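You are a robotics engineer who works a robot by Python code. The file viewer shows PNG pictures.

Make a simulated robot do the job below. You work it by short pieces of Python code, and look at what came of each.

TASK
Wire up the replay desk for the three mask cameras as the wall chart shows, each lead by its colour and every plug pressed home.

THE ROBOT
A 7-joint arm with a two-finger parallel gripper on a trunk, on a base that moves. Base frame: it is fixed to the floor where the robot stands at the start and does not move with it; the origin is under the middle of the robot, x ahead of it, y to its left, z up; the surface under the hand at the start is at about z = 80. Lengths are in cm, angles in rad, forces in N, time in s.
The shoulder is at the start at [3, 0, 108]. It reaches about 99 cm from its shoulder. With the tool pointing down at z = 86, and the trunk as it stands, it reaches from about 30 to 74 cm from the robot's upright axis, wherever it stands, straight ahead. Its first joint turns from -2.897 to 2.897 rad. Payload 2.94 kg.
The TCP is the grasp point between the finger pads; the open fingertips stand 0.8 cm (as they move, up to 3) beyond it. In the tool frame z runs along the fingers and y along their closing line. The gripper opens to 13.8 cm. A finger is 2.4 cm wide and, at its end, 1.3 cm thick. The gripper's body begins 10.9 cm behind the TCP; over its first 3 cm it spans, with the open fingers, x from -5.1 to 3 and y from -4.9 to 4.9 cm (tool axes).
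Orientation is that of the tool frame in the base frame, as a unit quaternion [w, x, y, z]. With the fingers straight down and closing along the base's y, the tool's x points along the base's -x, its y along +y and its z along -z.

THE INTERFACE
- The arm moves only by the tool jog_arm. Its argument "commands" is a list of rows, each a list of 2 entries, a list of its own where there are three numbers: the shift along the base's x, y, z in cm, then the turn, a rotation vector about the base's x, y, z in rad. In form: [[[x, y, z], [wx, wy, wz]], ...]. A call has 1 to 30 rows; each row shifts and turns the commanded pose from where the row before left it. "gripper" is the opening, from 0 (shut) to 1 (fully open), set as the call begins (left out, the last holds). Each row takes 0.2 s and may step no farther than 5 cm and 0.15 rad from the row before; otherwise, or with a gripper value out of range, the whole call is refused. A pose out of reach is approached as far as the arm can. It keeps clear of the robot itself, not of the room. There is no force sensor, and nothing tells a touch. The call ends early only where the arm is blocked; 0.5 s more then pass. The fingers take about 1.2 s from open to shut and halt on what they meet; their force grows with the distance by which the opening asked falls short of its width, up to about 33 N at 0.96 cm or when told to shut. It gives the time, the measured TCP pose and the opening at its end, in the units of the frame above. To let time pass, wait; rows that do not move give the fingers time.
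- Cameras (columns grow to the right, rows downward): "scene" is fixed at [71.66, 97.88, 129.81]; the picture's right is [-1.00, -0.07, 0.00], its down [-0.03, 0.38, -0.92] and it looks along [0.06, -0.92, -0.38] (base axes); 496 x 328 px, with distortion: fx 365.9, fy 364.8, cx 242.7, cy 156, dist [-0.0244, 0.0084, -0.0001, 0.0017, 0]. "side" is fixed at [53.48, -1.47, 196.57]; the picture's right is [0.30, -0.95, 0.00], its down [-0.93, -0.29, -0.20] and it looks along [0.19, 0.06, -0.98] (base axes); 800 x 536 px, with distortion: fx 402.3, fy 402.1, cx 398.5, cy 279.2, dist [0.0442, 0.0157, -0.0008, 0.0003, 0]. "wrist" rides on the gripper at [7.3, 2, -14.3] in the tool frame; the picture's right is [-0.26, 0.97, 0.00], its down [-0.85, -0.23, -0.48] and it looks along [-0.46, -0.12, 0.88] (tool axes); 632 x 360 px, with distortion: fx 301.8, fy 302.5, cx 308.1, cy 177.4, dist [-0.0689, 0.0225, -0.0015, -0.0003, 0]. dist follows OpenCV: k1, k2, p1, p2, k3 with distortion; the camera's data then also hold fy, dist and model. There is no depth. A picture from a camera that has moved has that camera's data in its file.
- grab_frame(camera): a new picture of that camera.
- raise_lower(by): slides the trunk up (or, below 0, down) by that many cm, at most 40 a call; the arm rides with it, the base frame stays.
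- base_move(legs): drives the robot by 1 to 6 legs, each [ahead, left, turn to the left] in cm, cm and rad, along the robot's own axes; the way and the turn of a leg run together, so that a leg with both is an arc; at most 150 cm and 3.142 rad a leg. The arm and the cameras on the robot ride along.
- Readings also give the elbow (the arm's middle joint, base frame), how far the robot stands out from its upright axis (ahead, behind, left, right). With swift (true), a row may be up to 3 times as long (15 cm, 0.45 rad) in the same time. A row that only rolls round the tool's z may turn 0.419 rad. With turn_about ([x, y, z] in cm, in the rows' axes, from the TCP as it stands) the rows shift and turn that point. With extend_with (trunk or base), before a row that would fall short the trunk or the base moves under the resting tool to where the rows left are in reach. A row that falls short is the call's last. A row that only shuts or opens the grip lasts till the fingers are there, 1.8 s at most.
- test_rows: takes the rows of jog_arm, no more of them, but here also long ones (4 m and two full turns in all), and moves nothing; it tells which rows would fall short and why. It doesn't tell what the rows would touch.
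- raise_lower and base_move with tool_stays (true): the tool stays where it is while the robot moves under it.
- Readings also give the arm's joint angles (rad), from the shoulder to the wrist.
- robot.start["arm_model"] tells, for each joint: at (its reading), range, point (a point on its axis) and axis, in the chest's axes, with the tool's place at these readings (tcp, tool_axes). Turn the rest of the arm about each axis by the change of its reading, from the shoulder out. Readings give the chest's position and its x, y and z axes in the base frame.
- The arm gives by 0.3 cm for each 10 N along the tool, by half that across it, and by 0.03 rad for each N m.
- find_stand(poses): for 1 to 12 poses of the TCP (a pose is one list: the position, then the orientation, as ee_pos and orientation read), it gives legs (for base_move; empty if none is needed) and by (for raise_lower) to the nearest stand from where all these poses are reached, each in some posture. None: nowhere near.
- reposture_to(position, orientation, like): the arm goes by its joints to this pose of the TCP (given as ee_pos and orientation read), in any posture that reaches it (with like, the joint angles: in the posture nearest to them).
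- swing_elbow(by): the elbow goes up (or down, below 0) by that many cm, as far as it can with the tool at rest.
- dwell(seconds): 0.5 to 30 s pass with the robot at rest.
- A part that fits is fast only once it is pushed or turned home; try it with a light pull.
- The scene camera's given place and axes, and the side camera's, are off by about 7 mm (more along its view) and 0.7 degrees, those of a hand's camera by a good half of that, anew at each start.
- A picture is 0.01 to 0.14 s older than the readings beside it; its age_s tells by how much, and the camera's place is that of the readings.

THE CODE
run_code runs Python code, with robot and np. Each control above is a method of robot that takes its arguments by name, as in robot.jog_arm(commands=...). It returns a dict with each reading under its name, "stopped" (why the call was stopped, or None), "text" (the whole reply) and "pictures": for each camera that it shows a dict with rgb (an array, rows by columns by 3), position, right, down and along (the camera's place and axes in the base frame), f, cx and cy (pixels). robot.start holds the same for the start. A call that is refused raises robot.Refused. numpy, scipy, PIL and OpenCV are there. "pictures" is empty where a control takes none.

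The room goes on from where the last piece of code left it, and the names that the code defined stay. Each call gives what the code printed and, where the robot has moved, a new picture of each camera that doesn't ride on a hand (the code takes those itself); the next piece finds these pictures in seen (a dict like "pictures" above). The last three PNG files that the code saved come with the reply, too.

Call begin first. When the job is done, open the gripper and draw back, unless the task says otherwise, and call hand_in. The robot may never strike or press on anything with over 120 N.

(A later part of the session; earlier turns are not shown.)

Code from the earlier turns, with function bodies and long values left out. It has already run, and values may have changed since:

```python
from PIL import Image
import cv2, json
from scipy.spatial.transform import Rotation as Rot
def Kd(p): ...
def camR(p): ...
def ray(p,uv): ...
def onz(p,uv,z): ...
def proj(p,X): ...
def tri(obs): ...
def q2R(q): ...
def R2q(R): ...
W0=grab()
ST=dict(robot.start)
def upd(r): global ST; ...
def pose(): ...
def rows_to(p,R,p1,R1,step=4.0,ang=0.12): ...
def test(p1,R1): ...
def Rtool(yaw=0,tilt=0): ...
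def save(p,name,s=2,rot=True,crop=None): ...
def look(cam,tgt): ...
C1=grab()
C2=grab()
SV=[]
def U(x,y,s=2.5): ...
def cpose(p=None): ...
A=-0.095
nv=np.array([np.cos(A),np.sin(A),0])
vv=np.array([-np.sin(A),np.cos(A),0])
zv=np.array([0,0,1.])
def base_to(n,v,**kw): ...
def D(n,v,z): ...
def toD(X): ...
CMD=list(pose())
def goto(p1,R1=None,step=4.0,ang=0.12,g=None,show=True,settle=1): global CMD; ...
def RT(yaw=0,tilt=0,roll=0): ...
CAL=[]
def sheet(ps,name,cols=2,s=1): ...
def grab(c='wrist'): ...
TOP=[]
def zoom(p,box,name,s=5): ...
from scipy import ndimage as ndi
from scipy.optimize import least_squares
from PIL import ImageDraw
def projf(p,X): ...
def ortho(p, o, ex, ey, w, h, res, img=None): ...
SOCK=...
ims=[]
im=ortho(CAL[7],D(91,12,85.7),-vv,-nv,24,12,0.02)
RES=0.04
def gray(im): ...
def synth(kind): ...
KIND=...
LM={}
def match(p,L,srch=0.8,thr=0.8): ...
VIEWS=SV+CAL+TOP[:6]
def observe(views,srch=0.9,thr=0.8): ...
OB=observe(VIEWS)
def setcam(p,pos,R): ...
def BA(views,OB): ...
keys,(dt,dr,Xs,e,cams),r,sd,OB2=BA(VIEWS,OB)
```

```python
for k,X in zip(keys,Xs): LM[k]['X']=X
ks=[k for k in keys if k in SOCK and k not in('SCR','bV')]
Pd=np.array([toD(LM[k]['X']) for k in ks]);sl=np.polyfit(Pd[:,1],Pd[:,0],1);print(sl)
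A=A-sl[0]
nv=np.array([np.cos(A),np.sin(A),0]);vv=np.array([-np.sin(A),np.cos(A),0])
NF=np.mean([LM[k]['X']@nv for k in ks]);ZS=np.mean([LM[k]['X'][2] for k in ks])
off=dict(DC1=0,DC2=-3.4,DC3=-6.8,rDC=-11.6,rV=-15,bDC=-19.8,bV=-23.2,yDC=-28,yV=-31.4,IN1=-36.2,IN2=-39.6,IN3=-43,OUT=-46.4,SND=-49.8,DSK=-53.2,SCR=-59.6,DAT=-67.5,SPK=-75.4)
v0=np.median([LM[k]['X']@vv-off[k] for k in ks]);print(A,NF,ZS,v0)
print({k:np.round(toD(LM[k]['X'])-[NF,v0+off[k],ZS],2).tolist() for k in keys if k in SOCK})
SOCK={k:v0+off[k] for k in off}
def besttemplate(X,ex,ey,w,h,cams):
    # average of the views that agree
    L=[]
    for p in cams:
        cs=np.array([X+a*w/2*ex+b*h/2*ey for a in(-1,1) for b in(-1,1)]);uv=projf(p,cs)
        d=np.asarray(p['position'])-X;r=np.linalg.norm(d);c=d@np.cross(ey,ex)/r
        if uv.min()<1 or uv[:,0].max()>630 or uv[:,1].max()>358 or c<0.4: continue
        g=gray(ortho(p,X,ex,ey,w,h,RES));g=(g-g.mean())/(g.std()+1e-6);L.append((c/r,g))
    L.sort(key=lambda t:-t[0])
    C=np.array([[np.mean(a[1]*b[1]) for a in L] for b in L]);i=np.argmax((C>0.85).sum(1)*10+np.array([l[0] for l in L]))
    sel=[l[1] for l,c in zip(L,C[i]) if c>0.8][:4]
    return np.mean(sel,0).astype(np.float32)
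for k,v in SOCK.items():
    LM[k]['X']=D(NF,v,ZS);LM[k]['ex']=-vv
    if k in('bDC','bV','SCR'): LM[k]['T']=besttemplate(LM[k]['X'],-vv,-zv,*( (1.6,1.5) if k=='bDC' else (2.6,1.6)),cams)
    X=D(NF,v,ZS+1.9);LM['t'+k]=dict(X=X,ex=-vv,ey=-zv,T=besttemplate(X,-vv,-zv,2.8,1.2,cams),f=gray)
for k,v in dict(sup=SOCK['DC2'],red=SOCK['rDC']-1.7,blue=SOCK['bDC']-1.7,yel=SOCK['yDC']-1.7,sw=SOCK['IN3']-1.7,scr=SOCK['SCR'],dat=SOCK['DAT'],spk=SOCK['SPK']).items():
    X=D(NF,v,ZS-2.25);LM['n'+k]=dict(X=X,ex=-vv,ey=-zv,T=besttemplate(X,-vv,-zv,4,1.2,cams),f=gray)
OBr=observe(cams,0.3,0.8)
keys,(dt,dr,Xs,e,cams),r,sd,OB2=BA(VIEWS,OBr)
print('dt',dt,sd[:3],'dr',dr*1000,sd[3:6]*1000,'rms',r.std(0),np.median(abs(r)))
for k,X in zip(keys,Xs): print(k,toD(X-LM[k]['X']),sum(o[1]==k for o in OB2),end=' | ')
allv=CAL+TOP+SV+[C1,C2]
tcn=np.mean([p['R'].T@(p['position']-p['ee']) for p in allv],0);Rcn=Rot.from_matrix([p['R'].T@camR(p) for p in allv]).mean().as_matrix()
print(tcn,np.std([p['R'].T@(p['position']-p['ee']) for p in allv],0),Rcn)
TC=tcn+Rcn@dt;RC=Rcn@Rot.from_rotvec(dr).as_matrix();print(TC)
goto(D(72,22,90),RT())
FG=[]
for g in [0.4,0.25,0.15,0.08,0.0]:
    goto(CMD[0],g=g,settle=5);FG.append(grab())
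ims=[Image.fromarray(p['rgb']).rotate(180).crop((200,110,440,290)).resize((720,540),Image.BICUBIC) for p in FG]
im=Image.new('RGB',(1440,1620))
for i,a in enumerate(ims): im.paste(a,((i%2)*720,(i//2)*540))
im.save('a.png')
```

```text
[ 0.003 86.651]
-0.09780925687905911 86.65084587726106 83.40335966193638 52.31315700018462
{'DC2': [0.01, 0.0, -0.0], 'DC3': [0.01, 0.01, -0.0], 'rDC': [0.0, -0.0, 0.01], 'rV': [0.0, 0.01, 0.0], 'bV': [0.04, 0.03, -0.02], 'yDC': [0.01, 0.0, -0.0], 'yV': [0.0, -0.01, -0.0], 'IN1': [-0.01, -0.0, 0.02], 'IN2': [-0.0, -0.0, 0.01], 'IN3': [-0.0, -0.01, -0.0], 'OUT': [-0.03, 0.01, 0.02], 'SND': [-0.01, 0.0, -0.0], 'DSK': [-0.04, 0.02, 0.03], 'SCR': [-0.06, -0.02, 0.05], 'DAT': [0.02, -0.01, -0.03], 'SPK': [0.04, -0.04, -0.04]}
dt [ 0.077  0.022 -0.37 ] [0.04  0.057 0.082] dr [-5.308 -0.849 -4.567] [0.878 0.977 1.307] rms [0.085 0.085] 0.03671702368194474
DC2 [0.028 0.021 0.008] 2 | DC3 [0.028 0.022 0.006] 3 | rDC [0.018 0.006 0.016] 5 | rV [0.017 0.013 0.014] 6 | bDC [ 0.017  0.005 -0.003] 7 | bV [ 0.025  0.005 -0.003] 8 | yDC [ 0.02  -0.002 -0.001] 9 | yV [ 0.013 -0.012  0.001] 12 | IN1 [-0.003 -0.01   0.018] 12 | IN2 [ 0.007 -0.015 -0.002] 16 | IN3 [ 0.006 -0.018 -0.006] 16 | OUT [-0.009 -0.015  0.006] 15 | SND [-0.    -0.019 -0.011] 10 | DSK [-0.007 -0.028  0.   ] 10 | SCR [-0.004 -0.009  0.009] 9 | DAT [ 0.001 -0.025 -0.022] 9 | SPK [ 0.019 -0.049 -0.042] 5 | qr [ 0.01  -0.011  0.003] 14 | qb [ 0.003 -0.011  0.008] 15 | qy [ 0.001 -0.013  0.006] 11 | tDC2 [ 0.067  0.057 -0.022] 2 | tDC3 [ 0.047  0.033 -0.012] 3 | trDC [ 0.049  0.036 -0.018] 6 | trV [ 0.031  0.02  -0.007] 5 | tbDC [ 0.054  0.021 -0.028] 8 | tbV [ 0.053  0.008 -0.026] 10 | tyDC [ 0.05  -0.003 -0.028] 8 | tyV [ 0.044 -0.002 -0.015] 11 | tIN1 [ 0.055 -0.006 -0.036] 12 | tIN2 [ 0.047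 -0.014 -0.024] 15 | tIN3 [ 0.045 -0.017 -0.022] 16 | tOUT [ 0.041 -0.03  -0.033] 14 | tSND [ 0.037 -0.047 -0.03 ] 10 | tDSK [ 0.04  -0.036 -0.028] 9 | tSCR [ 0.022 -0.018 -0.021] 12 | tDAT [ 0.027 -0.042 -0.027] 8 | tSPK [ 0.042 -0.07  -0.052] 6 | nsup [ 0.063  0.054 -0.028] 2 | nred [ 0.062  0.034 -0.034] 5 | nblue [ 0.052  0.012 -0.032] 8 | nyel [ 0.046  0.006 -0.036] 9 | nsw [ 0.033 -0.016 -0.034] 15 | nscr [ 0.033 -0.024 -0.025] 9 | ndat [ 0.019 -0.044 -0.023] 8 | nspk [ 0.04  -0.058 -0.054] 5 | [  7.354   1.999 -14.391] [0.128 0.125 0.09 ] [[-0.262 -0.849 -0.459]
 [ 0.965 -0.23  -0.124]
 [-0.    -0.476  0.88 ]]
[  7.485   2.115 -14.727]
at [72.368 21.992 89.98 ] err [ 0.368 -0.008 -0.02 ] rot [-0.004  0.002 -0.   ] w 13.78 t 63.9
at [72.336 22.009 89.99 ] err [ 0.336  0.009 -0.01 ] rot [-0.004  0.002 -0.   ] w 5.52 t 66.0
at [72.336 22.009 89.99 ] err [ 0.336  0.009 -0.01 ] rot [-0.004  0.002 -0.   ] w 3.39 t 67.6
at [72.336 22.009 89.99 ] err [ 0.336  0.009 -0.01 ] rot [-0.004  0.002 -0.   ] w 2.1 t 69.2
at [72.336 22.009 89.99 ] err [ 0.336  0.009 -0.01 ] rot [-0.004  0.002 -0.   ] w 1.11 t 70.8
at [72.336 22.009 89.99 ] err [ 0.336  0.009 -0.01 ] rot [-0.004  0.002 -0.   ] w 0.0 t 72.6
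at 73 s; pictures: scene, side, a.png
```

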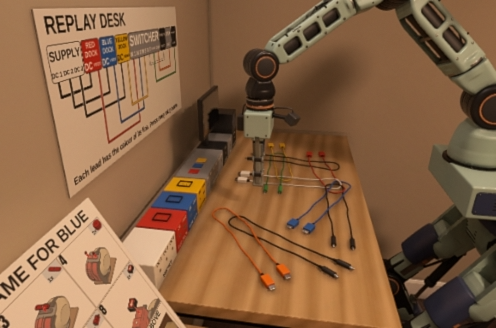

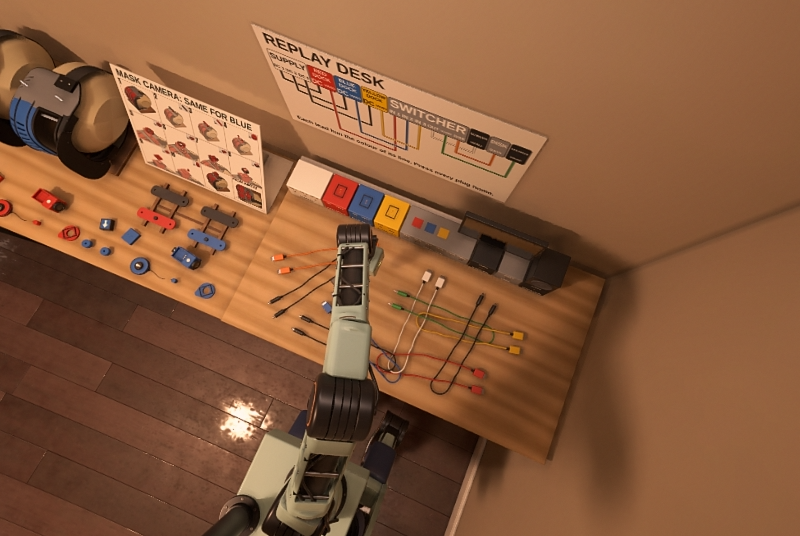

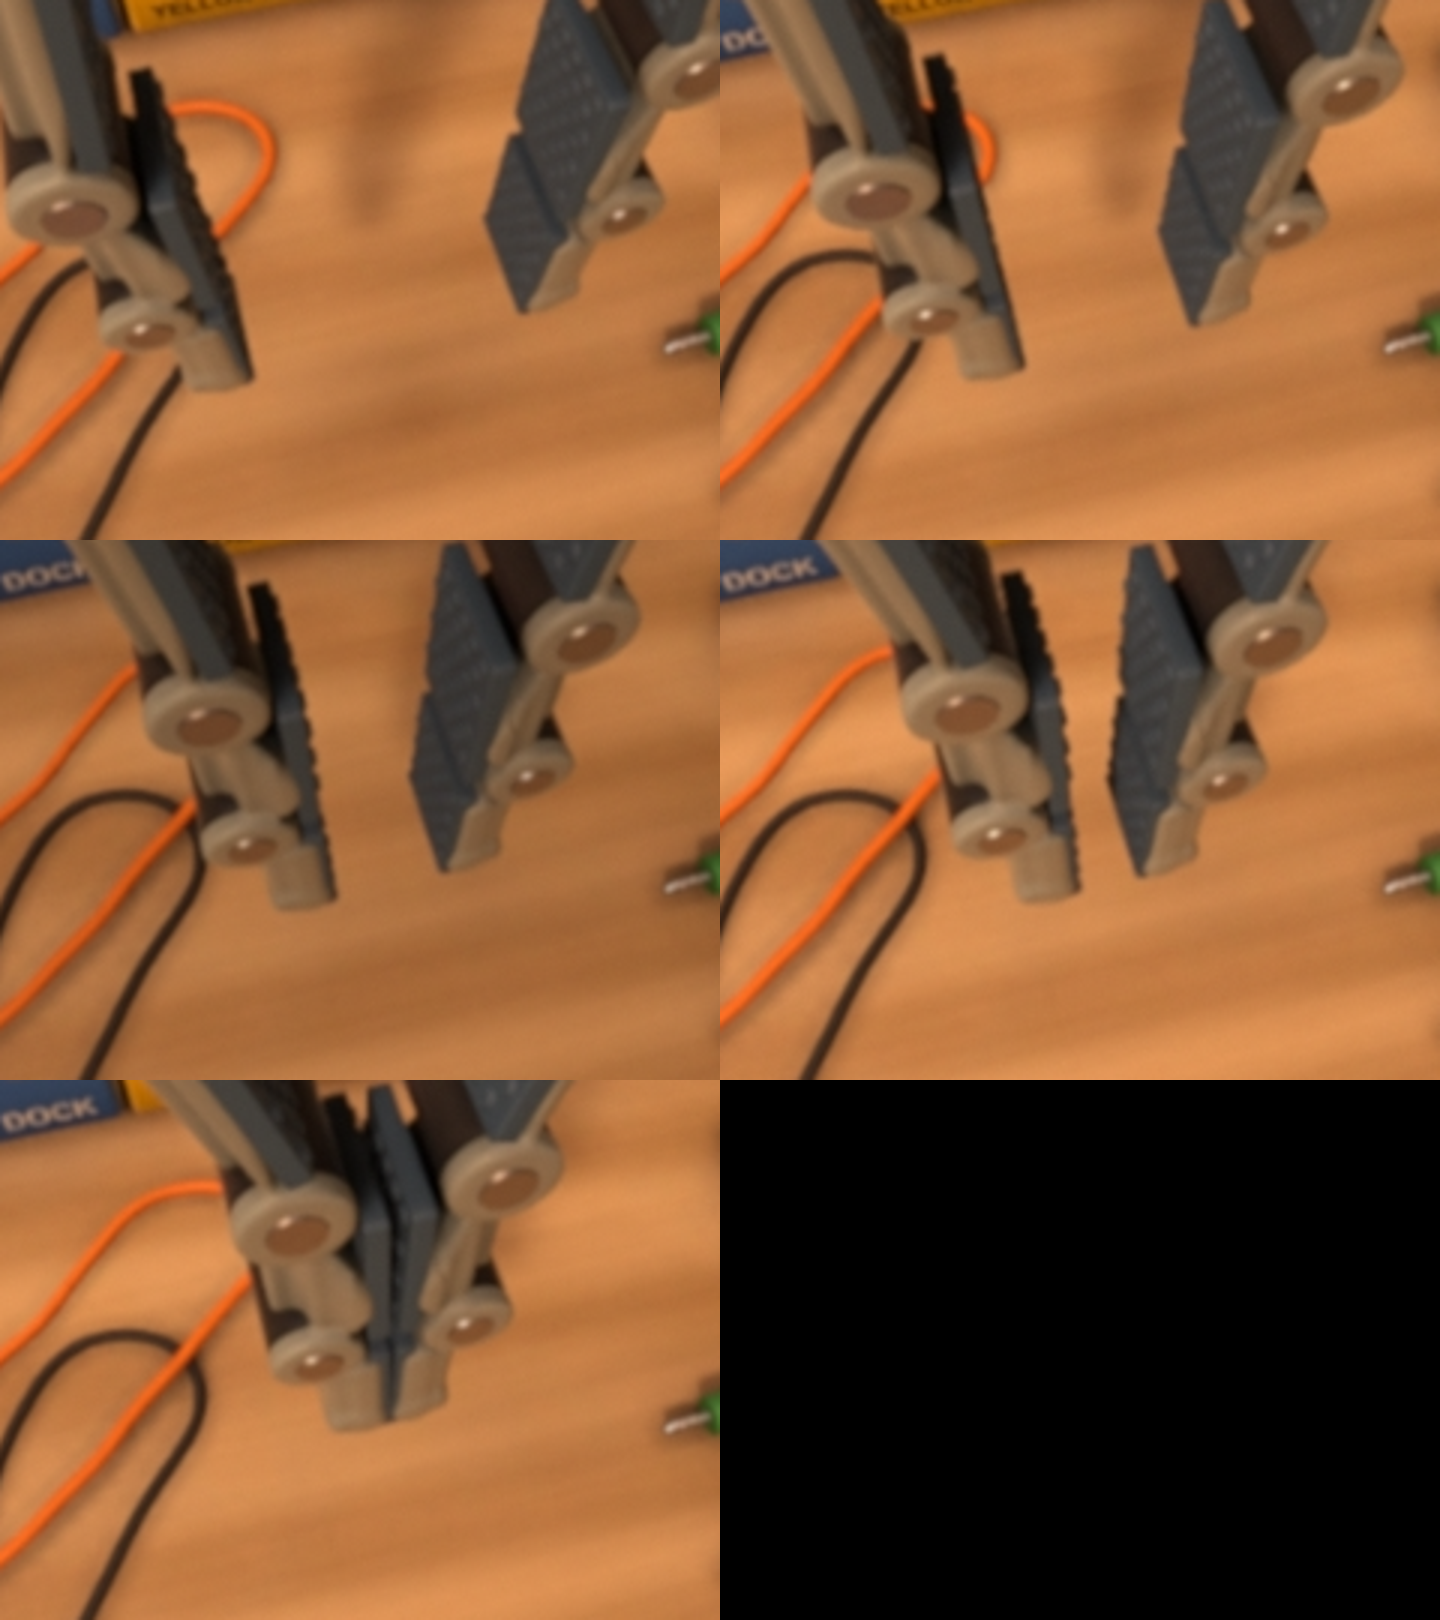

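```python
DT,DR=dt.copy(),dr.copy()
for k,X in zip(keys,Xs):
    if k[0] in 'tnq' : LM[k]['X']=X-np.array([0.008,-0.008,0])
for k in ['tDC1']: LM[k]['X']=LM[k]['X']+0.04*nv-0.025*zv
TOOLCAM=setcam(W0,TC,RC)
def C(x,y,x0=200,y0=110,s=3): return (631-(x0+(x+0.5)/s-0.5),359-(y0+(y+0.5)/s-0.5))
data=[(5.52,(486,217),(524,313),(254,380)),(3.39,(440,231),(476,326),(305,368)),(2.1,(410,237),(444,333),(337,361)),(1.11,(388,242),(421,338),(361,351))]
def onplane(p,uv,X0,nrm):
    o,v=ray(p,uv);return o+v*((np.asarray(X0)-o)@nrm)/(v@nrm)
for w,a,b,c in data:
    print(w,'by y plane',onplane(TOOLCAM,C(*a),[0,-w/2,0],np.array([0,1,0])),onplane(TOOLCAM,C(*b),[0,-w/2,0],np.array([0,1,0])),'by x plane',onplane(TOOLCAM,C(*a),[-1.2,0,0],np.array([1,0,0])),onplane(TOOLCAM,C(*b),[1.2,0,0],np.array([1,0,0])),onplane(TOOLCAM,C(*c),[1.2,0,0],np.array([1,0,0])))
def corr(p):
    # corrected camera from both readings
    Rn=Rot.from_matrix(camR(p)).as_matrix()
    R1=Rn@Rot.from_rotvec(DR).as_matrix();c1=p['position']+Rn@DT
    R2=p['R']@RC;c2=p['ee']+p['R']@TC
    R=Rot.from_matrix([R1,R2]).mean([2,1]).as_matrix()
    return setcam(p,(c1+c2)/2,R)
def refine(p,srch=0.5,thr=0.85,verbose=False):
    q=corr(p);c0=q['position'].copy();R0=camR(q)
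    n=0
    for it,s_ in enumerate([srch,0.2]):
        ob=[(k,match(q,L,s_,thr)) for k,L in LM.items()];ob=[(k,m) for k,m in ob if m is not None]
        if len(ob)<3: break
        X=np.array([LM[k]['X'] for k,m in ob]);uv=np.array([m[0] for k,m in ob])
        def mk(x): return setcam(p,c0+x[:3],Rot.from_rotvec(x[3:]).as_matrix()@R0)
        def f(x): return np.r_[((projf(mk(x),X)-uv)/0.15).ravel(),x[:3]/0.3,x[3:]/0.0012]
        s=least_squares(f,np.zeros(6),loss='soft_l1',x_scale='jac');q=mk(s.x);n=len(ob)
        res=np.abs(f(s.x)[:2*n]*0.15)
    q['nlm']=n
    q['tR']=camR(q)@RC.T;q['tp']=q['position']-q['tR']@TC
    if verbose: print('lm',n,'corr',toD(q['position']-c0),'med res',np.median(res) if n else None)
    return q
for p in [CAL[0],CAL[7],TOP[2],FG[0]]:
    q=refine(p,verbose=True);print(toD(q['tp']),toD(p['ee']))
# white plugs seen from many sides: orthophotos at trial heights
RV=[refine(p) for p in [CAL[7],TOP[0],TOP[1],TOP[2],TOP[3],TOP[4]]]
ims=[ortho(q,D(77.5,4.5,81.4),-vv,-nv,9,9,0.02) for q in RV]
Image.fromarray(np.vstack([np.hstack(ims[:3]),np.hstack(ims[3:])])).save('a.png')
```

```text
5.52 by y plane [-0.874 -2.76   2.363] [ 1.493 -2.76   2.209] by x plane [-1.2   -2.95   3.029] [ 1.2   -2.998  3.037] [1.2   2.818 2.955]
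3.39 by y plane [-0.79  -1.695  2.335] [ 1.568 -1.695  2.038] by x plane [-1.2   -1.884  3.179] [ 1.2   -1.932  3.082] [1.2   1.757 3.002]
2.1 by y plane [-0.851 -1.05   2.405] [ 1.522 -1.05   2.103] by x plane [-1.2   -1.183  3.122] [ 1.2   -1.221  3.012] [1.2   1.084 3.065]
1.11 by y plane [-0.825 -0.555  2.341] [ 1.559 -0.555  1.95 ] by x plane [-1.2   -0.675  3.11 ] [ 1.2   -0.717  2.961] [1.2   0.571 2.833]
lm 36 corr [-0.051 -0.023 -0.021] med res 0.044101341980479
[77.665 14.264 96.214] [77.73  14.249 96.24 ]
lm 23 corr [-0.079 -0.054 -0.014] med res 0.047396702650928546
[81.041 14.162 91.971] [81.178 14.235 92.08 ]
lm 24 corr [-0.091  0.035 -0.015] med res 0.04555869361979603
[75.943  6.125 96.885] [76.035  6.124 96.97 ]
lm 25 corr [-0.043 -0.017 -0.063] med res 0.06170223875062675
[72.253 21.937 89.867] [72.336 22.009 89.99 ]
at 73 s; pictures: a.png
```

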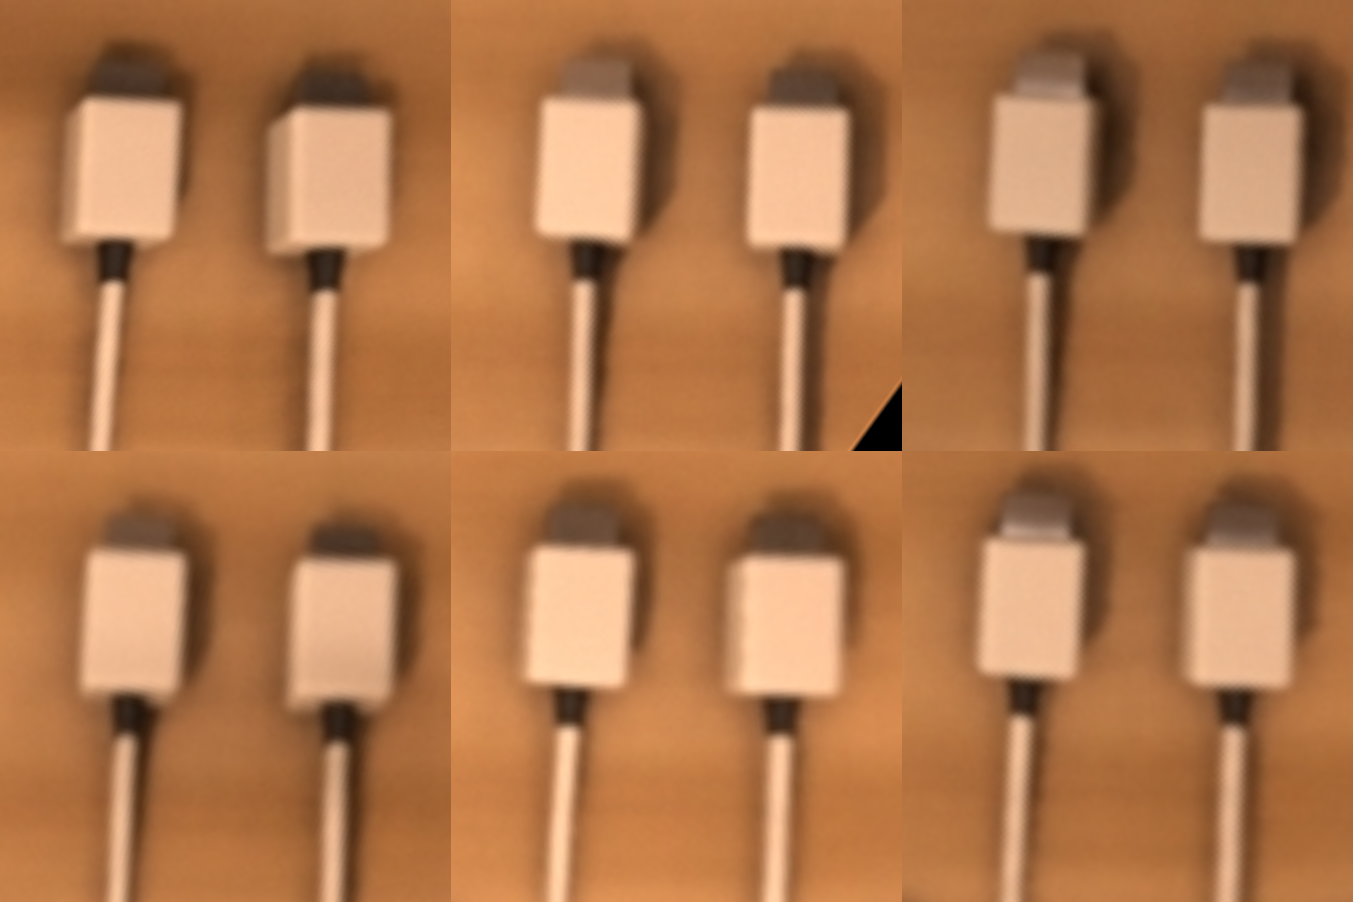

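```python
from scipy.spatial import ConvexHull
def boxv(x0,x1,W,H): return np.array([[x,y,z] for x in(x0,x1) for y in(-W/2,W/2) for z in(-H/2,H/2)])
def cylv(x0,x1,d,n=20):
    a=np.arange(n)*2*np.pi/n;return np.array([[x,d/2*np.cos(t),d/2*np.sin(t)] for x in(x0,x1) for t in a])
MOD={'V':dict(r=False,L=2.8,W=2.0,H=1.1,tl=0.9,tw=1.39,th=0.45),
     'U':dict(r=False,L=2.8,W=1.6,H=0.9,tl=1.1,tw=1.2,th=0.45),
     'D':dict(r=True,L=3.0,W=1.1,H=1.1,tl=0.95,tw=0.55,th=0.55),
     'A':dict(r=True,L=2.6,W=1.0,H=1.0,tl=1.4,tw=0.35,th=0.35)}
def verts(m):
    if m['r']: return cylv(-m['L'],0,m['W']),cylv(0,m['tl'],m['tw'])
    return boxv(-m['L'],0,m['W'],m['H']),boxv(0,m['tl'],m['tw'],m['th'])
def PR(yaw,pitch=0,roll=0): return Rot.from_euler('ZYX',[A+yaw,pitch,roll]).as_matrix()
def PX(x): return D(*x[:3]),PR(*x[3:6])
def fingermask(w):
    m=np.zeros((360,632),np.uint8)
    zt=3.05 if w<6 else 1.2
    for s in(-1,1):
        y0=s*(w/2)-0.07
        for (ya,yb,xa,za,zb) in [(0,1.35,1.25,zt-3.5,zt),(0,1.6,1.45,zt-8,zt-3.0),(0.6,2.5,1.6,zt-4.6,zt-2.4),(0.5,3.3,1.8,zt-10,zt-6.5)]:
            V=np.array([[x,y0+s*y,z] for x in(-xa,xa) for y in(ya,yb) for z in(za,zb)])
            cv2.fillConvexPoly(m,cv2.convexHull(np.round(projf(TOOLCAM,V)).astype(np.int32)),1)
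    return m
def edges(q,m,P,R,rng=3.0,usetip=True,mask=None):
    Vb,Vt=verts(m);out=[]
    if 'f32' not in q: q['f32']=q['rgb'].astype(np.float32)
    ub=projf(q,P+Vb@R.T);hb=ConvexHull(ub)
    ut=projf(q,P+Vt@R.T);ht=ConvexHull(ut)
    us=projf(q,P+cylv(-m['L']-1.0,-m['L'],0.65,8)@R.T);hs=ConvexHull(us)
    ins=lambda h,u,mg:(h.equations[:,:2]@u+h.equations[:,2]).max()<mg
    ts=np.arange(-rng-1.5,rng+1.51,0.25)
    for part,(u,h) in enumerate([(ub,hb),(ut,ht)][:2 if usetip else 1]):
        vs=h.vertices;per=0
        for i,j in zip(vs,np.roll(vs,-1)):
            d=u[j]-u[i];ln=np.linalg.norm(d)
            if ln<1e-6: continue
            nrm=np.array([d[1],-d[0]])/ln
            if m['r'] and ln<4: ss=[0.5] if ln>0.8 else []
            elif ln<4.5: ss=[]
            else: ss=np.linspace(2/ln,1-2/ln,max(1,int((ln-4)/1.5)+1))
            for s in ss:
                c=u[i]+s*d
                if not(6<c[0]<625 and 6<c[1]<353): continue
                if mask is not None and mask[int(round(c[1])),int(round(c[0]))]: continue
                if part==0 and ins(hs,c,1.5): continue
                if part==1 and ins(hb,c,2.0): continue
                pts=(c+ts[:,None]*nrm).astype(np.float32)
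                pr=cv2.remap(q['f32'],pts[None,:,0],pts[None,:,1],cv2.INTER_CUBIC)[0]
                g=np.linalg.norm(ndi.gaussian_filter1d(pr,2.0,axis=0,order=1),axis=1)*4
                gw=g*np.exp(-0.5*(ts/(rng*0.9))**2);gw[abs(ts)>rng]=0
                k=gw.argmax()
                while 0<k<len(g)-1 and (g[k+1]>g[k] or g[k-1]>g[k]): k+=1 if g[k+1]>g[k] else -1
                if k in(0,len(g)-1) or abs(ts[k])>rng or g[k]<5: continue
                t=ts[k]+0.25*0.5*(g[k-1]-g[k+1])/(g[k-1]-2*g[k]+g[k+1]-1e-9)
                out.append((part,i,j,s,c+t*nrm,nrm,min(1,g[k]/20)))
    return out
def fitplug(qs,m,x0,sig=(2,2,0.05,0.5,0.02,0.02),dims=(),usetip=True,rngs=(5,3,2,1.5),masks=None):
    m=dict(m);x0=np.array(x0,float);x=np.r_[x0,[m[k] for k in dims]];d0=x[6:].copy();sig=np.array(sig,float)
    for rng in rngs:
        for k,v in zip(dims,x[6:]): m[k]=v
        E=[edges(q,m,*PX(x),rng,usetip,None if masks is None else masks[i]) for i,q in enumerate(qs)]
        E=[(q,[np.array([o[k] for o in e]) for k in range(7)]) for q,e in zip(qs,E) if len(e)]
        def f(x):
            mm=dict(m,**dict(zip(dims,x[6:])));Vb,Vt=verts(mm);V=np.stack([Vb,Vt]);P,R=PX(x);r=[]
            for q,(pa,i,j,s,uv,nr,w) in E:
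                X=P+(V[pa,i]*(1-s[:,None])+V[pa,j]*s[:,None])@R.T
                r.append(((projf(q,X)-uv)*nr).sum(1)*w/0.5)
            return np.concatenate(r+[np.repeat((x[:6]-x0)/sig/3,9),(x[6:]-d0)/0.5])
        s=least_squares(f,x,loss='soft_l1',x_scale='jac');x=s.x
    for k,v in zip(dims,x[6:]): m[k]=round(v,3)
    n=sum(len(e[1][0]) for e in E)
    return x[:6],m,(n,round(float(np.median(abs(s.fun[:n]))*0.5),2))
def overlay(q,items,c=None,half=45,s=5,marks=()):
    if c is None: P,R=PX(items[0][1]);c=projf(q,P-R[:,0]*0.8)
    x0,y0=int(c[0])-half,int(c[1])-half
    im=Image.fromarray(q['rgb']).crop((x0,y0,x0+2*half,y0+2*half)).resize((2*half*s,2*half*s),Image.BICUBIC);d=ImageDraw.Draw(im)
    T=lambda u:(u-[x0,y0]+0.5)*s-0.5
    for m,x in items:
        P,R=PX(x)
        for V in verts(m):
            u=T(projf(q,P+V@R.T));h=ConvexHull(u).vertices
            d.line([tuple(u[i]) for i in list(h)+[h[0]]],fill=(0,255,255))
    for X in marks:
        u=T(projf(q,np.array(X)))
        d.line([tuple(a) for a in u],fill=(255,0,255))
    return np.array(im.rotate(180))
def grid(ims,name,cols=3):
    h=max(i.shape[0] for i in ims);w=max(i.shape[1] for i in ims);cols=min(cols,len(ims));rows=(len(ims)+cols-1)//cols
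    o=np.zeros((h*rows,w*cols,3),np.uint8)
    for k,i in enumerate(ims): o[(k//cols)*h:(k//cols)*h+i.shape[0],(k%cols)*w:(k%cols)*w+i.shape[1]]=i
    Image.fromarray(o).save(name+'.png')
RV2=RV+[refine(p) for p in [CAL[6],CAL[1],CAL[2]]]
xa,ma,ia=fitplug(RV2,MOD['V'],[80.05,6.45,80.9,-0.05,0,0],sig=(2,2,1,.5,.2,.2),dims=('L','W','H','tl'))
xb,mb,ib=fitplug(RV2,MOD['V'],[79.85,2.3,80.9,-0.03,0,0],sig=(2,2,1,.5,.2,.2),dims=('L','W','H','tl'))
print(xa,ma,ia);print(xb,mb,ib)
grid([overlay(q,[(ma,xa),(mb,xb)],half=40,s=4) for q in RV2[:6]],'a')
```

```text
[80.098  6.254 81.034 -0.055  0.027  0.01 ] {'r': False, 'L': np.float64(2.769), 'W': np.float64(1.944), 'H': np.float64(0.135), 'tl': np.float64(0.652), 'tw': 1.39, 'th': 0.45} (501, 0.21)
[79.89   2.015 80.641 -0.039  0.038 -0.004] {'r': False, 'L': np.float64(2.707), 'W': np.float64(1.897), 'H': np.float64(1.034), 'tl': np.float64(0.879), 'tw': 1.39, 'th': 0.45} (515, 0.17)
at 73 s; pictures: a.png
```

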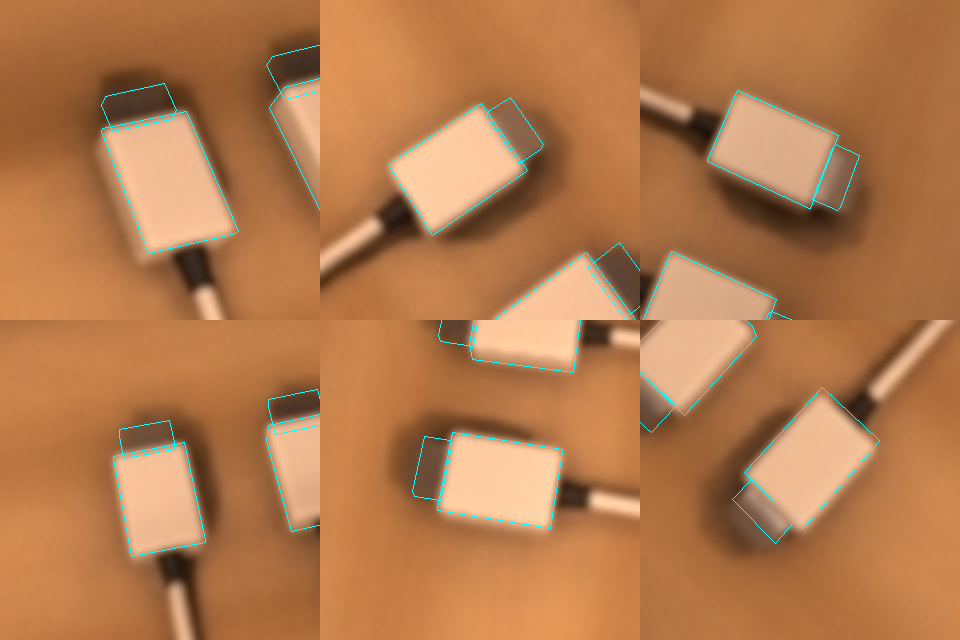

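```python
def jog(d,w=(0,0,0),g=None,settle=1,n=1):
    global CMD
    dd=D(*d);rows=[[(dd/n).tolist(),(np.array(w,float)/n).tolist()]]*n+[[[0,0,0],[0,0,0]]]*settle
    kw={} if g is None else dict(gripper=float(g))
    r=upd(robot.jog_arm(commands=rows,**kw))
    CMD=[CMD[0]+dd,Rot.from_rotvec(w).as_matrix()@CMD[1]]
    return r
def vis(tag=''):
    q=refine(grab())
    if tag is not None: print(tag,'cmd',toD(CMD[0]),'vis-cmd',toD(q['tp']-CMD[0]),'ee-vis',toD(q['ee']-q['tp']).round(2),'rot',(toD(Rot.from_matrix(q['tR']@CMD[1].T).as_rotvec())*1000).round(1),'lm',q['nlm'],'w',ST['width'])
    return q
goto(D(82,15,86),RT(),show=False);vis()
for d in [(0,0,0),(0,0,0),(0,0.1,0),(0,0.1,0),(0,-0.1,0),(0,-0.1,0),(0.1,0,0),(0.1,0,0),(-0.1,0,0),(-0.1,0,0),(0,0,0.1),(0,0,-0.1)]:
    jog(d);vis(str(d))
goto(D(82,15,83.7),RT(),show=False,step=1);vis()
for k in range(8):
    jog((0,0,-0.12));q=vis('down')
    if q['tp'][2]-CMD[0][2]>0.3: break
jog((0,0,2));vis()
```

```text
cmd [82. 15. 86.] vis-cmd [-0.001 -0.012 -0.191] ee-vis [ 0.09 -0.02  0.03] rot [-3.8  1.  -0.7] lm 19 w 0.0
(0, 0, 0) cmd [82. 15. 86.] vis-cmd [-0.009  0.001 -0.161] ee-vis [ 0.1  -0.02  0.03] rot [-4.3 -0.  -0.9] lm 19 w 0.0
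(0, 0, 0) cmd [82. 15. 86.] vis-cmd [-0.006  0.006 -0.15 ] ee-vis [ 0.09 -0.02  0.03] rot [-4.2 -0.2 -1.1] lm 19 w 0.0
(0, 0.1, 0) cmd [82.  15.1 86. ] vis-cmd [-0.004 -0.092 -0.152] ee-vis [ 0.09 -0.02  0.02] rot [-4.3 -0.1 -1.2] lm 19 w 0.0
(0, 0.1, 0) cmd [82.  15.2 86. ] vis-cmd [-0.025 -0.091 -0.159] ee-vis [0.07 0.   0.19] rot [-3.9 -0.4 -0.9] lm 19 w 0.0
(0, -0.1, 0) cmd [82.  15.1 86. ] vis-cmd [-0.022  0.004 -0.152] ee-vis [0.07 0.   0.19] rot [-3.9 -0.4 -0.9] lm 19 w 0.0
(0, -0.1, 0) cmd [82. 15. 86.] vis-cmd [ 0.018 -0.098 -0.056] ee-vis [ 0.04 -0.15  0.09] rot [-4.2 -0.3 -1.4] lm 19 w 0.0
(0.1, 0, 0) cmd [82.1 15.  86. ] vis-cmd [ 0.026  0.034 -0.028] ee-vis [ 0.04 -0.01  0.16] rot [-4.  -1.3 -1.3] lm 19 w 0.0
(0.1, 0, 0) cmd [82.2 15.  86. ] vis-cmd [ 0.028  0.044 -0.024] ee-vis [ 0.12 -0.02  0.1 ] rot [-4.1  0.4 -1.2] lm 19 w 0.0
(-0.1, 0, 0) cmd [82.1 15.  86. ] vis-cmd [ 0.12   0.048 -0.034] ee-vis [ 0.13 -0.02  0.1 ] rot [-4.1  0.3 -1.1] lm 19 w 0.0
(-0.1, 0, 0) cmd [82. 15. 86.] vis-cmd [ 0.12   0.036 -0.119] ee-vis [ 0.11 -0.02  0.11] rot [-4.1  0.6 -1.1] lm 19 w 0.0
(0, 0, 0.1) cmd [82.  15.  86.1] vis-cmd [ 0.132 -0.072 -0.03 ] ee-vis [ 0.1  -0.06 -0.01] rot [-4.2 -0.  -1.3] lm 19 w 0.0
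(0, 0, -0.1) cmd [82. 15. 86.] vis-cmd [ 0.142 -0.07  -0.041] ee-vis [ 0.06 -0.09  0.15] rot [-4.2 -0.4 -1.3] lm 19 w 0.0
 cmd [82.  15.  83.7] vis-cmd [ 0.095 -0.042 -0.156] ee-vis [ 0.13 -0.03  0.04] rot [-4.2  0.2 -0.7] lm 15 w 0.0
down cmd [82.   15.   83.58] vis-cmd [ 0.087 -0.049 -0.127] ee-vis [0.07 0.04 0.12] rot [-3.8 -0.  -0.8] lm 15 w 0.0
down cmd [82.   15.   83.46] vis-cmd [-0.016 -0.072 -0.126] ee-vis [0.12 0.01 0.09] rot [-4.  -0.1 -0.8] lm 15 w 0.0
down cmd [82.   15.   83.34] vis-cmd [ 0.088 -0.07  -0.118] ee-vis [0.06 0.07 0.14] rot [-4.  -0.5 -0.9] lm 14 w 0.0
down cmd [82.   15.   83.22] vis-cmd [ 0.086 -0.069 -0.092] ee-vis [ 0.07  0.01 -0.01] rot [-4.1 -1.3 -1. ] lm 14 w 0.0
down cmd [82.  15.  83.1] vis-cmd [ 0.081 -0.071 -0.103] ee-vis [ 0.17 -0.04  0.07] rot [-3.9  0.3 -0.9] lm 14 w 0.0
down cmd [82.   15.   82.98] vis-cmd [ 0.088 -0.073 -0.093] ee-vis [ 0.08 -0.05  0.2 ] rot [-4.   0.4 -0.9] lm 14 w 0.0
down cmd [82.   15.   82.86] vis-cmd [ 0.092 -0.075 -0.087] ee-vis [ 0.08 -0.05  0.1 ] rot [-4.1  0.1 -1. ] lm 14 w 0.0
down cmd [82.   15.   82.74] vis-cmd [ 0.082  0.028 -0.095] ee-vis [-0.01  0.02  0.07] rot [-4.  -0.2 -1.1] lm 14 w 0.0
 cmd [82.   15.   84.74] vis-cmd [ 0.138  0.043 -0.045] ee-vis [ 0.06  0.01 -0.01] rot [-3.5 -1.  -1.1] lm 21 w 0.0
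at 86 s; pictures: scene, side
```

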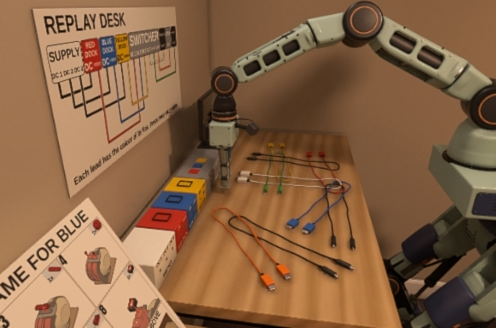

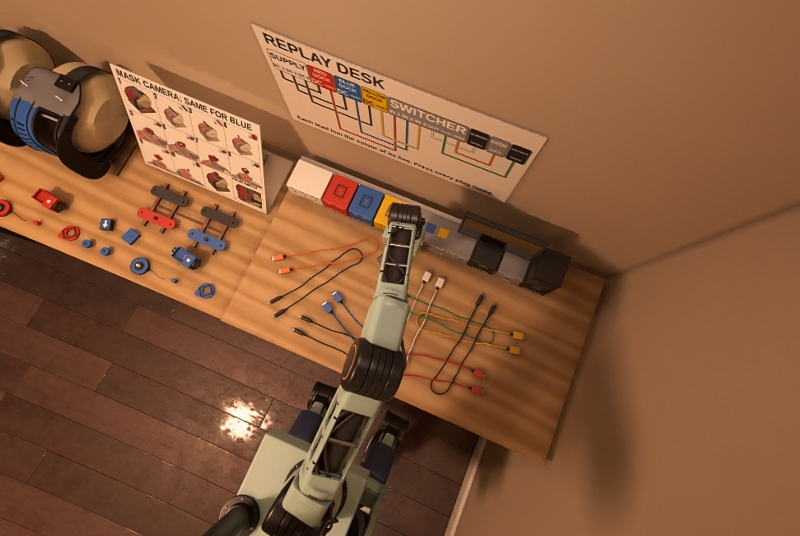

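```python
qlow=q
def hp(im):
    g=np.log(gray(im)+5);return ndi.gaussian_filter(g,(2,12))-ndi.gaussian_filter(g,(20,12))
prs=[(RV[0],RV[2]),(RV[0],RV[3]),(RV[3],RV[5]),(RV[4],RV[5]),(RV[1],RV[2])]
for a,b in prs:
    sc=[]
    zs=np.arange(78.6,81.4,0.1)
    for z in zs:
        A_=hp(ortho(a,D(79,12.5,z),-vv,-nv,4,10,0.04))[30:-30,15:-15];B_=hp(ortho(b,D(79,12.5,z),-vv,-nv,4,10,0.04))[30:-30,15:-15]
        sc.append(np.corrcoef(A_.ravel(),B_.ravel())[0,1])
    print(zs[np.argmax(sc)],max(sc),toD(a['position']),toD(b['position']))
zoom(qlow,(200,60,440,290),'a',4)
q=refine(SV[1]);im=ortho(q,D(NF+0.04,20,82),-vv,-zv,16,9,0.015);im=Image.fromarray(im);d=ImageDraw.Draw(im)
for z in [79.5,80,80.5,83.4,86]: y=im.height//2+(82-z)/0.015;d.line([0,y,150,y],fill=(0,255,0));d.text((155,y-5),str(z));d.line([600,y,700,y],fill=(0,255,0))
im.save('b.png')
```

```text
79.69999999999993 0.8891351378536919 [ 72.107  16.306 105.862] [ 78.47   -1.09  111.749]
78.79999999999998 0.9089477820614813 [ 72.107  16.306 105.862] [ 68.394   8.278 111.573]
78.6 0.04152649011745627 [ 68.394   8.278 111.573] [ 82.116  10.965 111.684]
78.6 -0.09434709275309035 [ 77.25   14.001 110.553] [ 82.116  10.965 111.684]
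79.79999999999993 0.992076887439363 [ 73.214   1.996 110.672] [ 78.47   -1.09  111.749]
at 86 s; pictures: a.png, b.png
```

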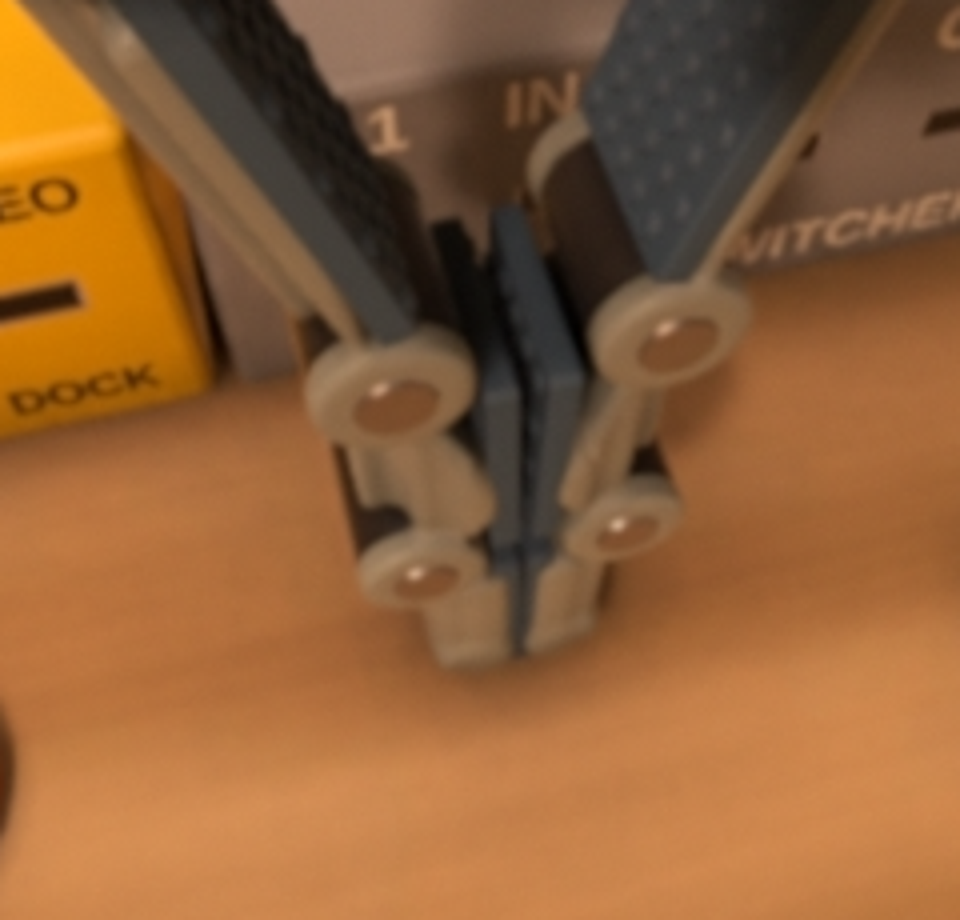

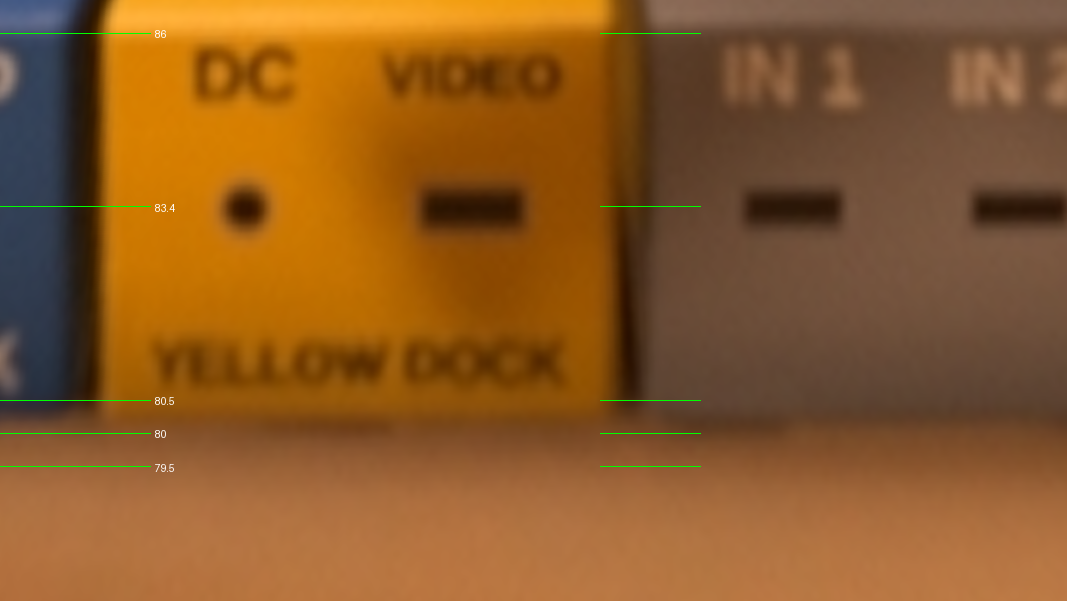

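```python
goto(D(82,15,83.0),RT(),show=False,step=1);vis()
for k in range(9):
    jog((0,0,-0.1));q=vis('down')
    if q['tp'][2]-CMD[0][2]>0.15: break
ql=q
jog((0,0,3));vis()
zoom(ql,(260,170,400,270),'a',5)
```

```text
cmd [82. 15. 83.] vis-cmd [ 0.11   0.091 -0.129] ee-vis [ 0.16 -0.   -0.01] rot [-4.1  0.5 -0.9] lm 14 w 0.0
down cmd [82.  15.  82.9] vis-cmd [ 0.116  0.088 -0.118] ee-vis [ 0.02 -0.05  0.09] rot [-3.8  0.4 -0.9] lm 14 w 0.0
down cmd [82.  15.  82.8] vis-cmd [ 0.11   0.092 -0.129] ee-vis [0.01 0.01 0.08] rot [-3.7  0.4 -0.8] lm 14 w 0.0
down cmd [82.  15.  82.7] vis-cmd [ 0.126 -0.012 -0.037] ee-vis [ 0.08 -0.08  0.12] rot [-3.9 -0.3 -0.7] lm 14 w 0.0
down cmd [82.  15.  82.6] vis-cmd [ 0.124 -0.011 -0.039] ee-vis [ 0.06 -0.03  0.13] rot [-3.6 -0.5 -0.8] lm 14 w 0.0
down cmd [82.  15.  82.5] vis-cmd [ 0.18  -0.004  0.056] ee-vis [0.01 0.04 0.11] rot [-3.7 -0.2 -0.6] lm 14 w 0.0
down cmd [82.  15.  82.4] vis-cmd [ 0.174 -0.002  0.155] ee-vis [0.01 0.04 0.11] rot [-3.6 -1.6 -0.8] lm 14 w 0.0
 cmd [82.  15.  85.4] vis-cmd [ 0.225 -0.042 -0.226] ee-vis [ 0.09 -0.05  0.12] rot [-4.  -0.3 -1.1] lm 19 w 0.0
at 91 s; pictures: scene, side, a.png
```

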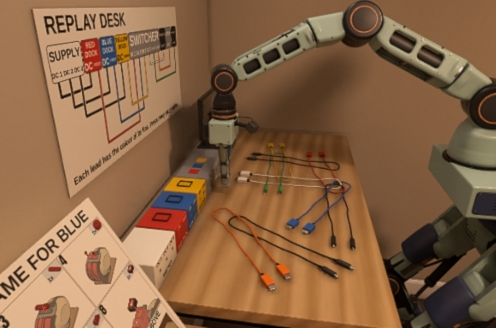

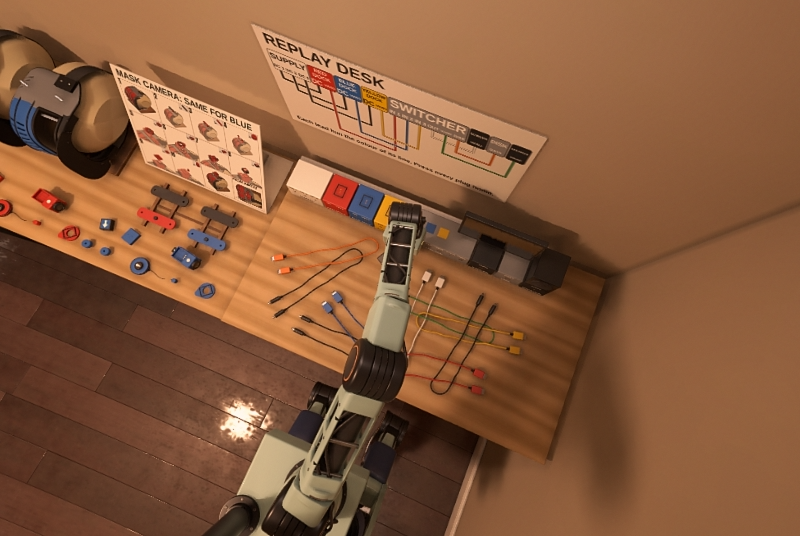

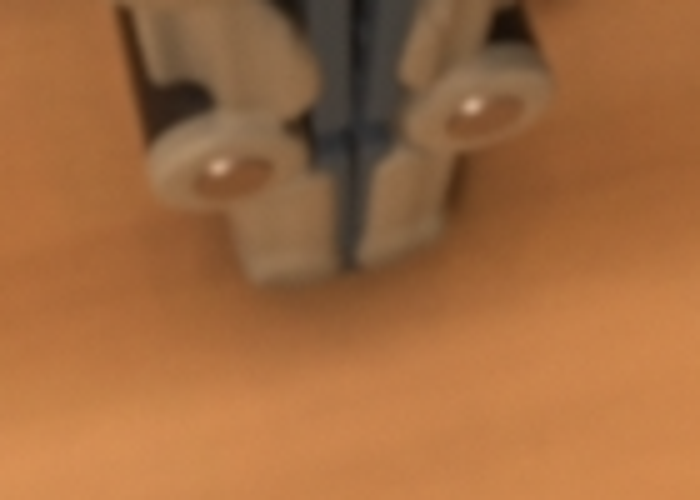

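```python
ZT=82.56
goto(D(78,12,92),RT(),g=1,show=False)
LOW=[]
for (n,v,z,yaw,tilt) in [(77,3,88,-1.0,0.75),(77,5,88,0,0.75),(77,7,88,0.9,0.75)]:
    t=test(D(n,v,z),RT(yaw,tilt));print(t)
    if 'every' in t:
        goto(D(n,v,z+4),RT(yaw,tilt),show=False);goto(D(n,v,z),RT(yaw,tilt),settle=2,show=False);LOW.append(vis());jog((0,0,4))
goto(D(76,8,92),RT(),show=False)
xa=np.array([80.1,6.25,80.55,-0.055,0.02,0]);xb=np.array([79.9,2.02,80.6,-0.04,0.03,0])
ims=[]
for q in LOW:
    ims.append(overlay(q,[(MOD['V'],xa),(MOD['V'],xb)],c=projf(q,D(78.5,4.2,80.6)),half=62,s=4))
for q in LOW:
    ims.append(overlay(q,[],c=projf(q,D(78.5,4.2,80.6)),half=62,s=4))
grid(ims,'a')
```

```text
every row is in reach
 cmd [77.  3. 88.] vis-cmd [ 0.056 -0.476 -0.079] ee-vis [0.09 0.22 0.03] rot [-2.5 -1.6 -2.2] lm 13 w 13.75
every row is in reach
 cmd [77.  5. 88.] vis-cmd [-0.07  -0.051 -0.17 ] ee-vis [ 0.14  0.06 -0.03] rot [-4.3  0.3 -1.4] lm 24 w 13.75
every row is in reach
 cmd [77.  7. 88.] vis-cmd [ 0.213 -0.074  0.063] ee-vis [ 0.1  -0.08 -0.05] rot [ 1.6 -0.7 -3. ] lm 26 w 13.75
at 106 s; pictures: scene, side, a.png
```

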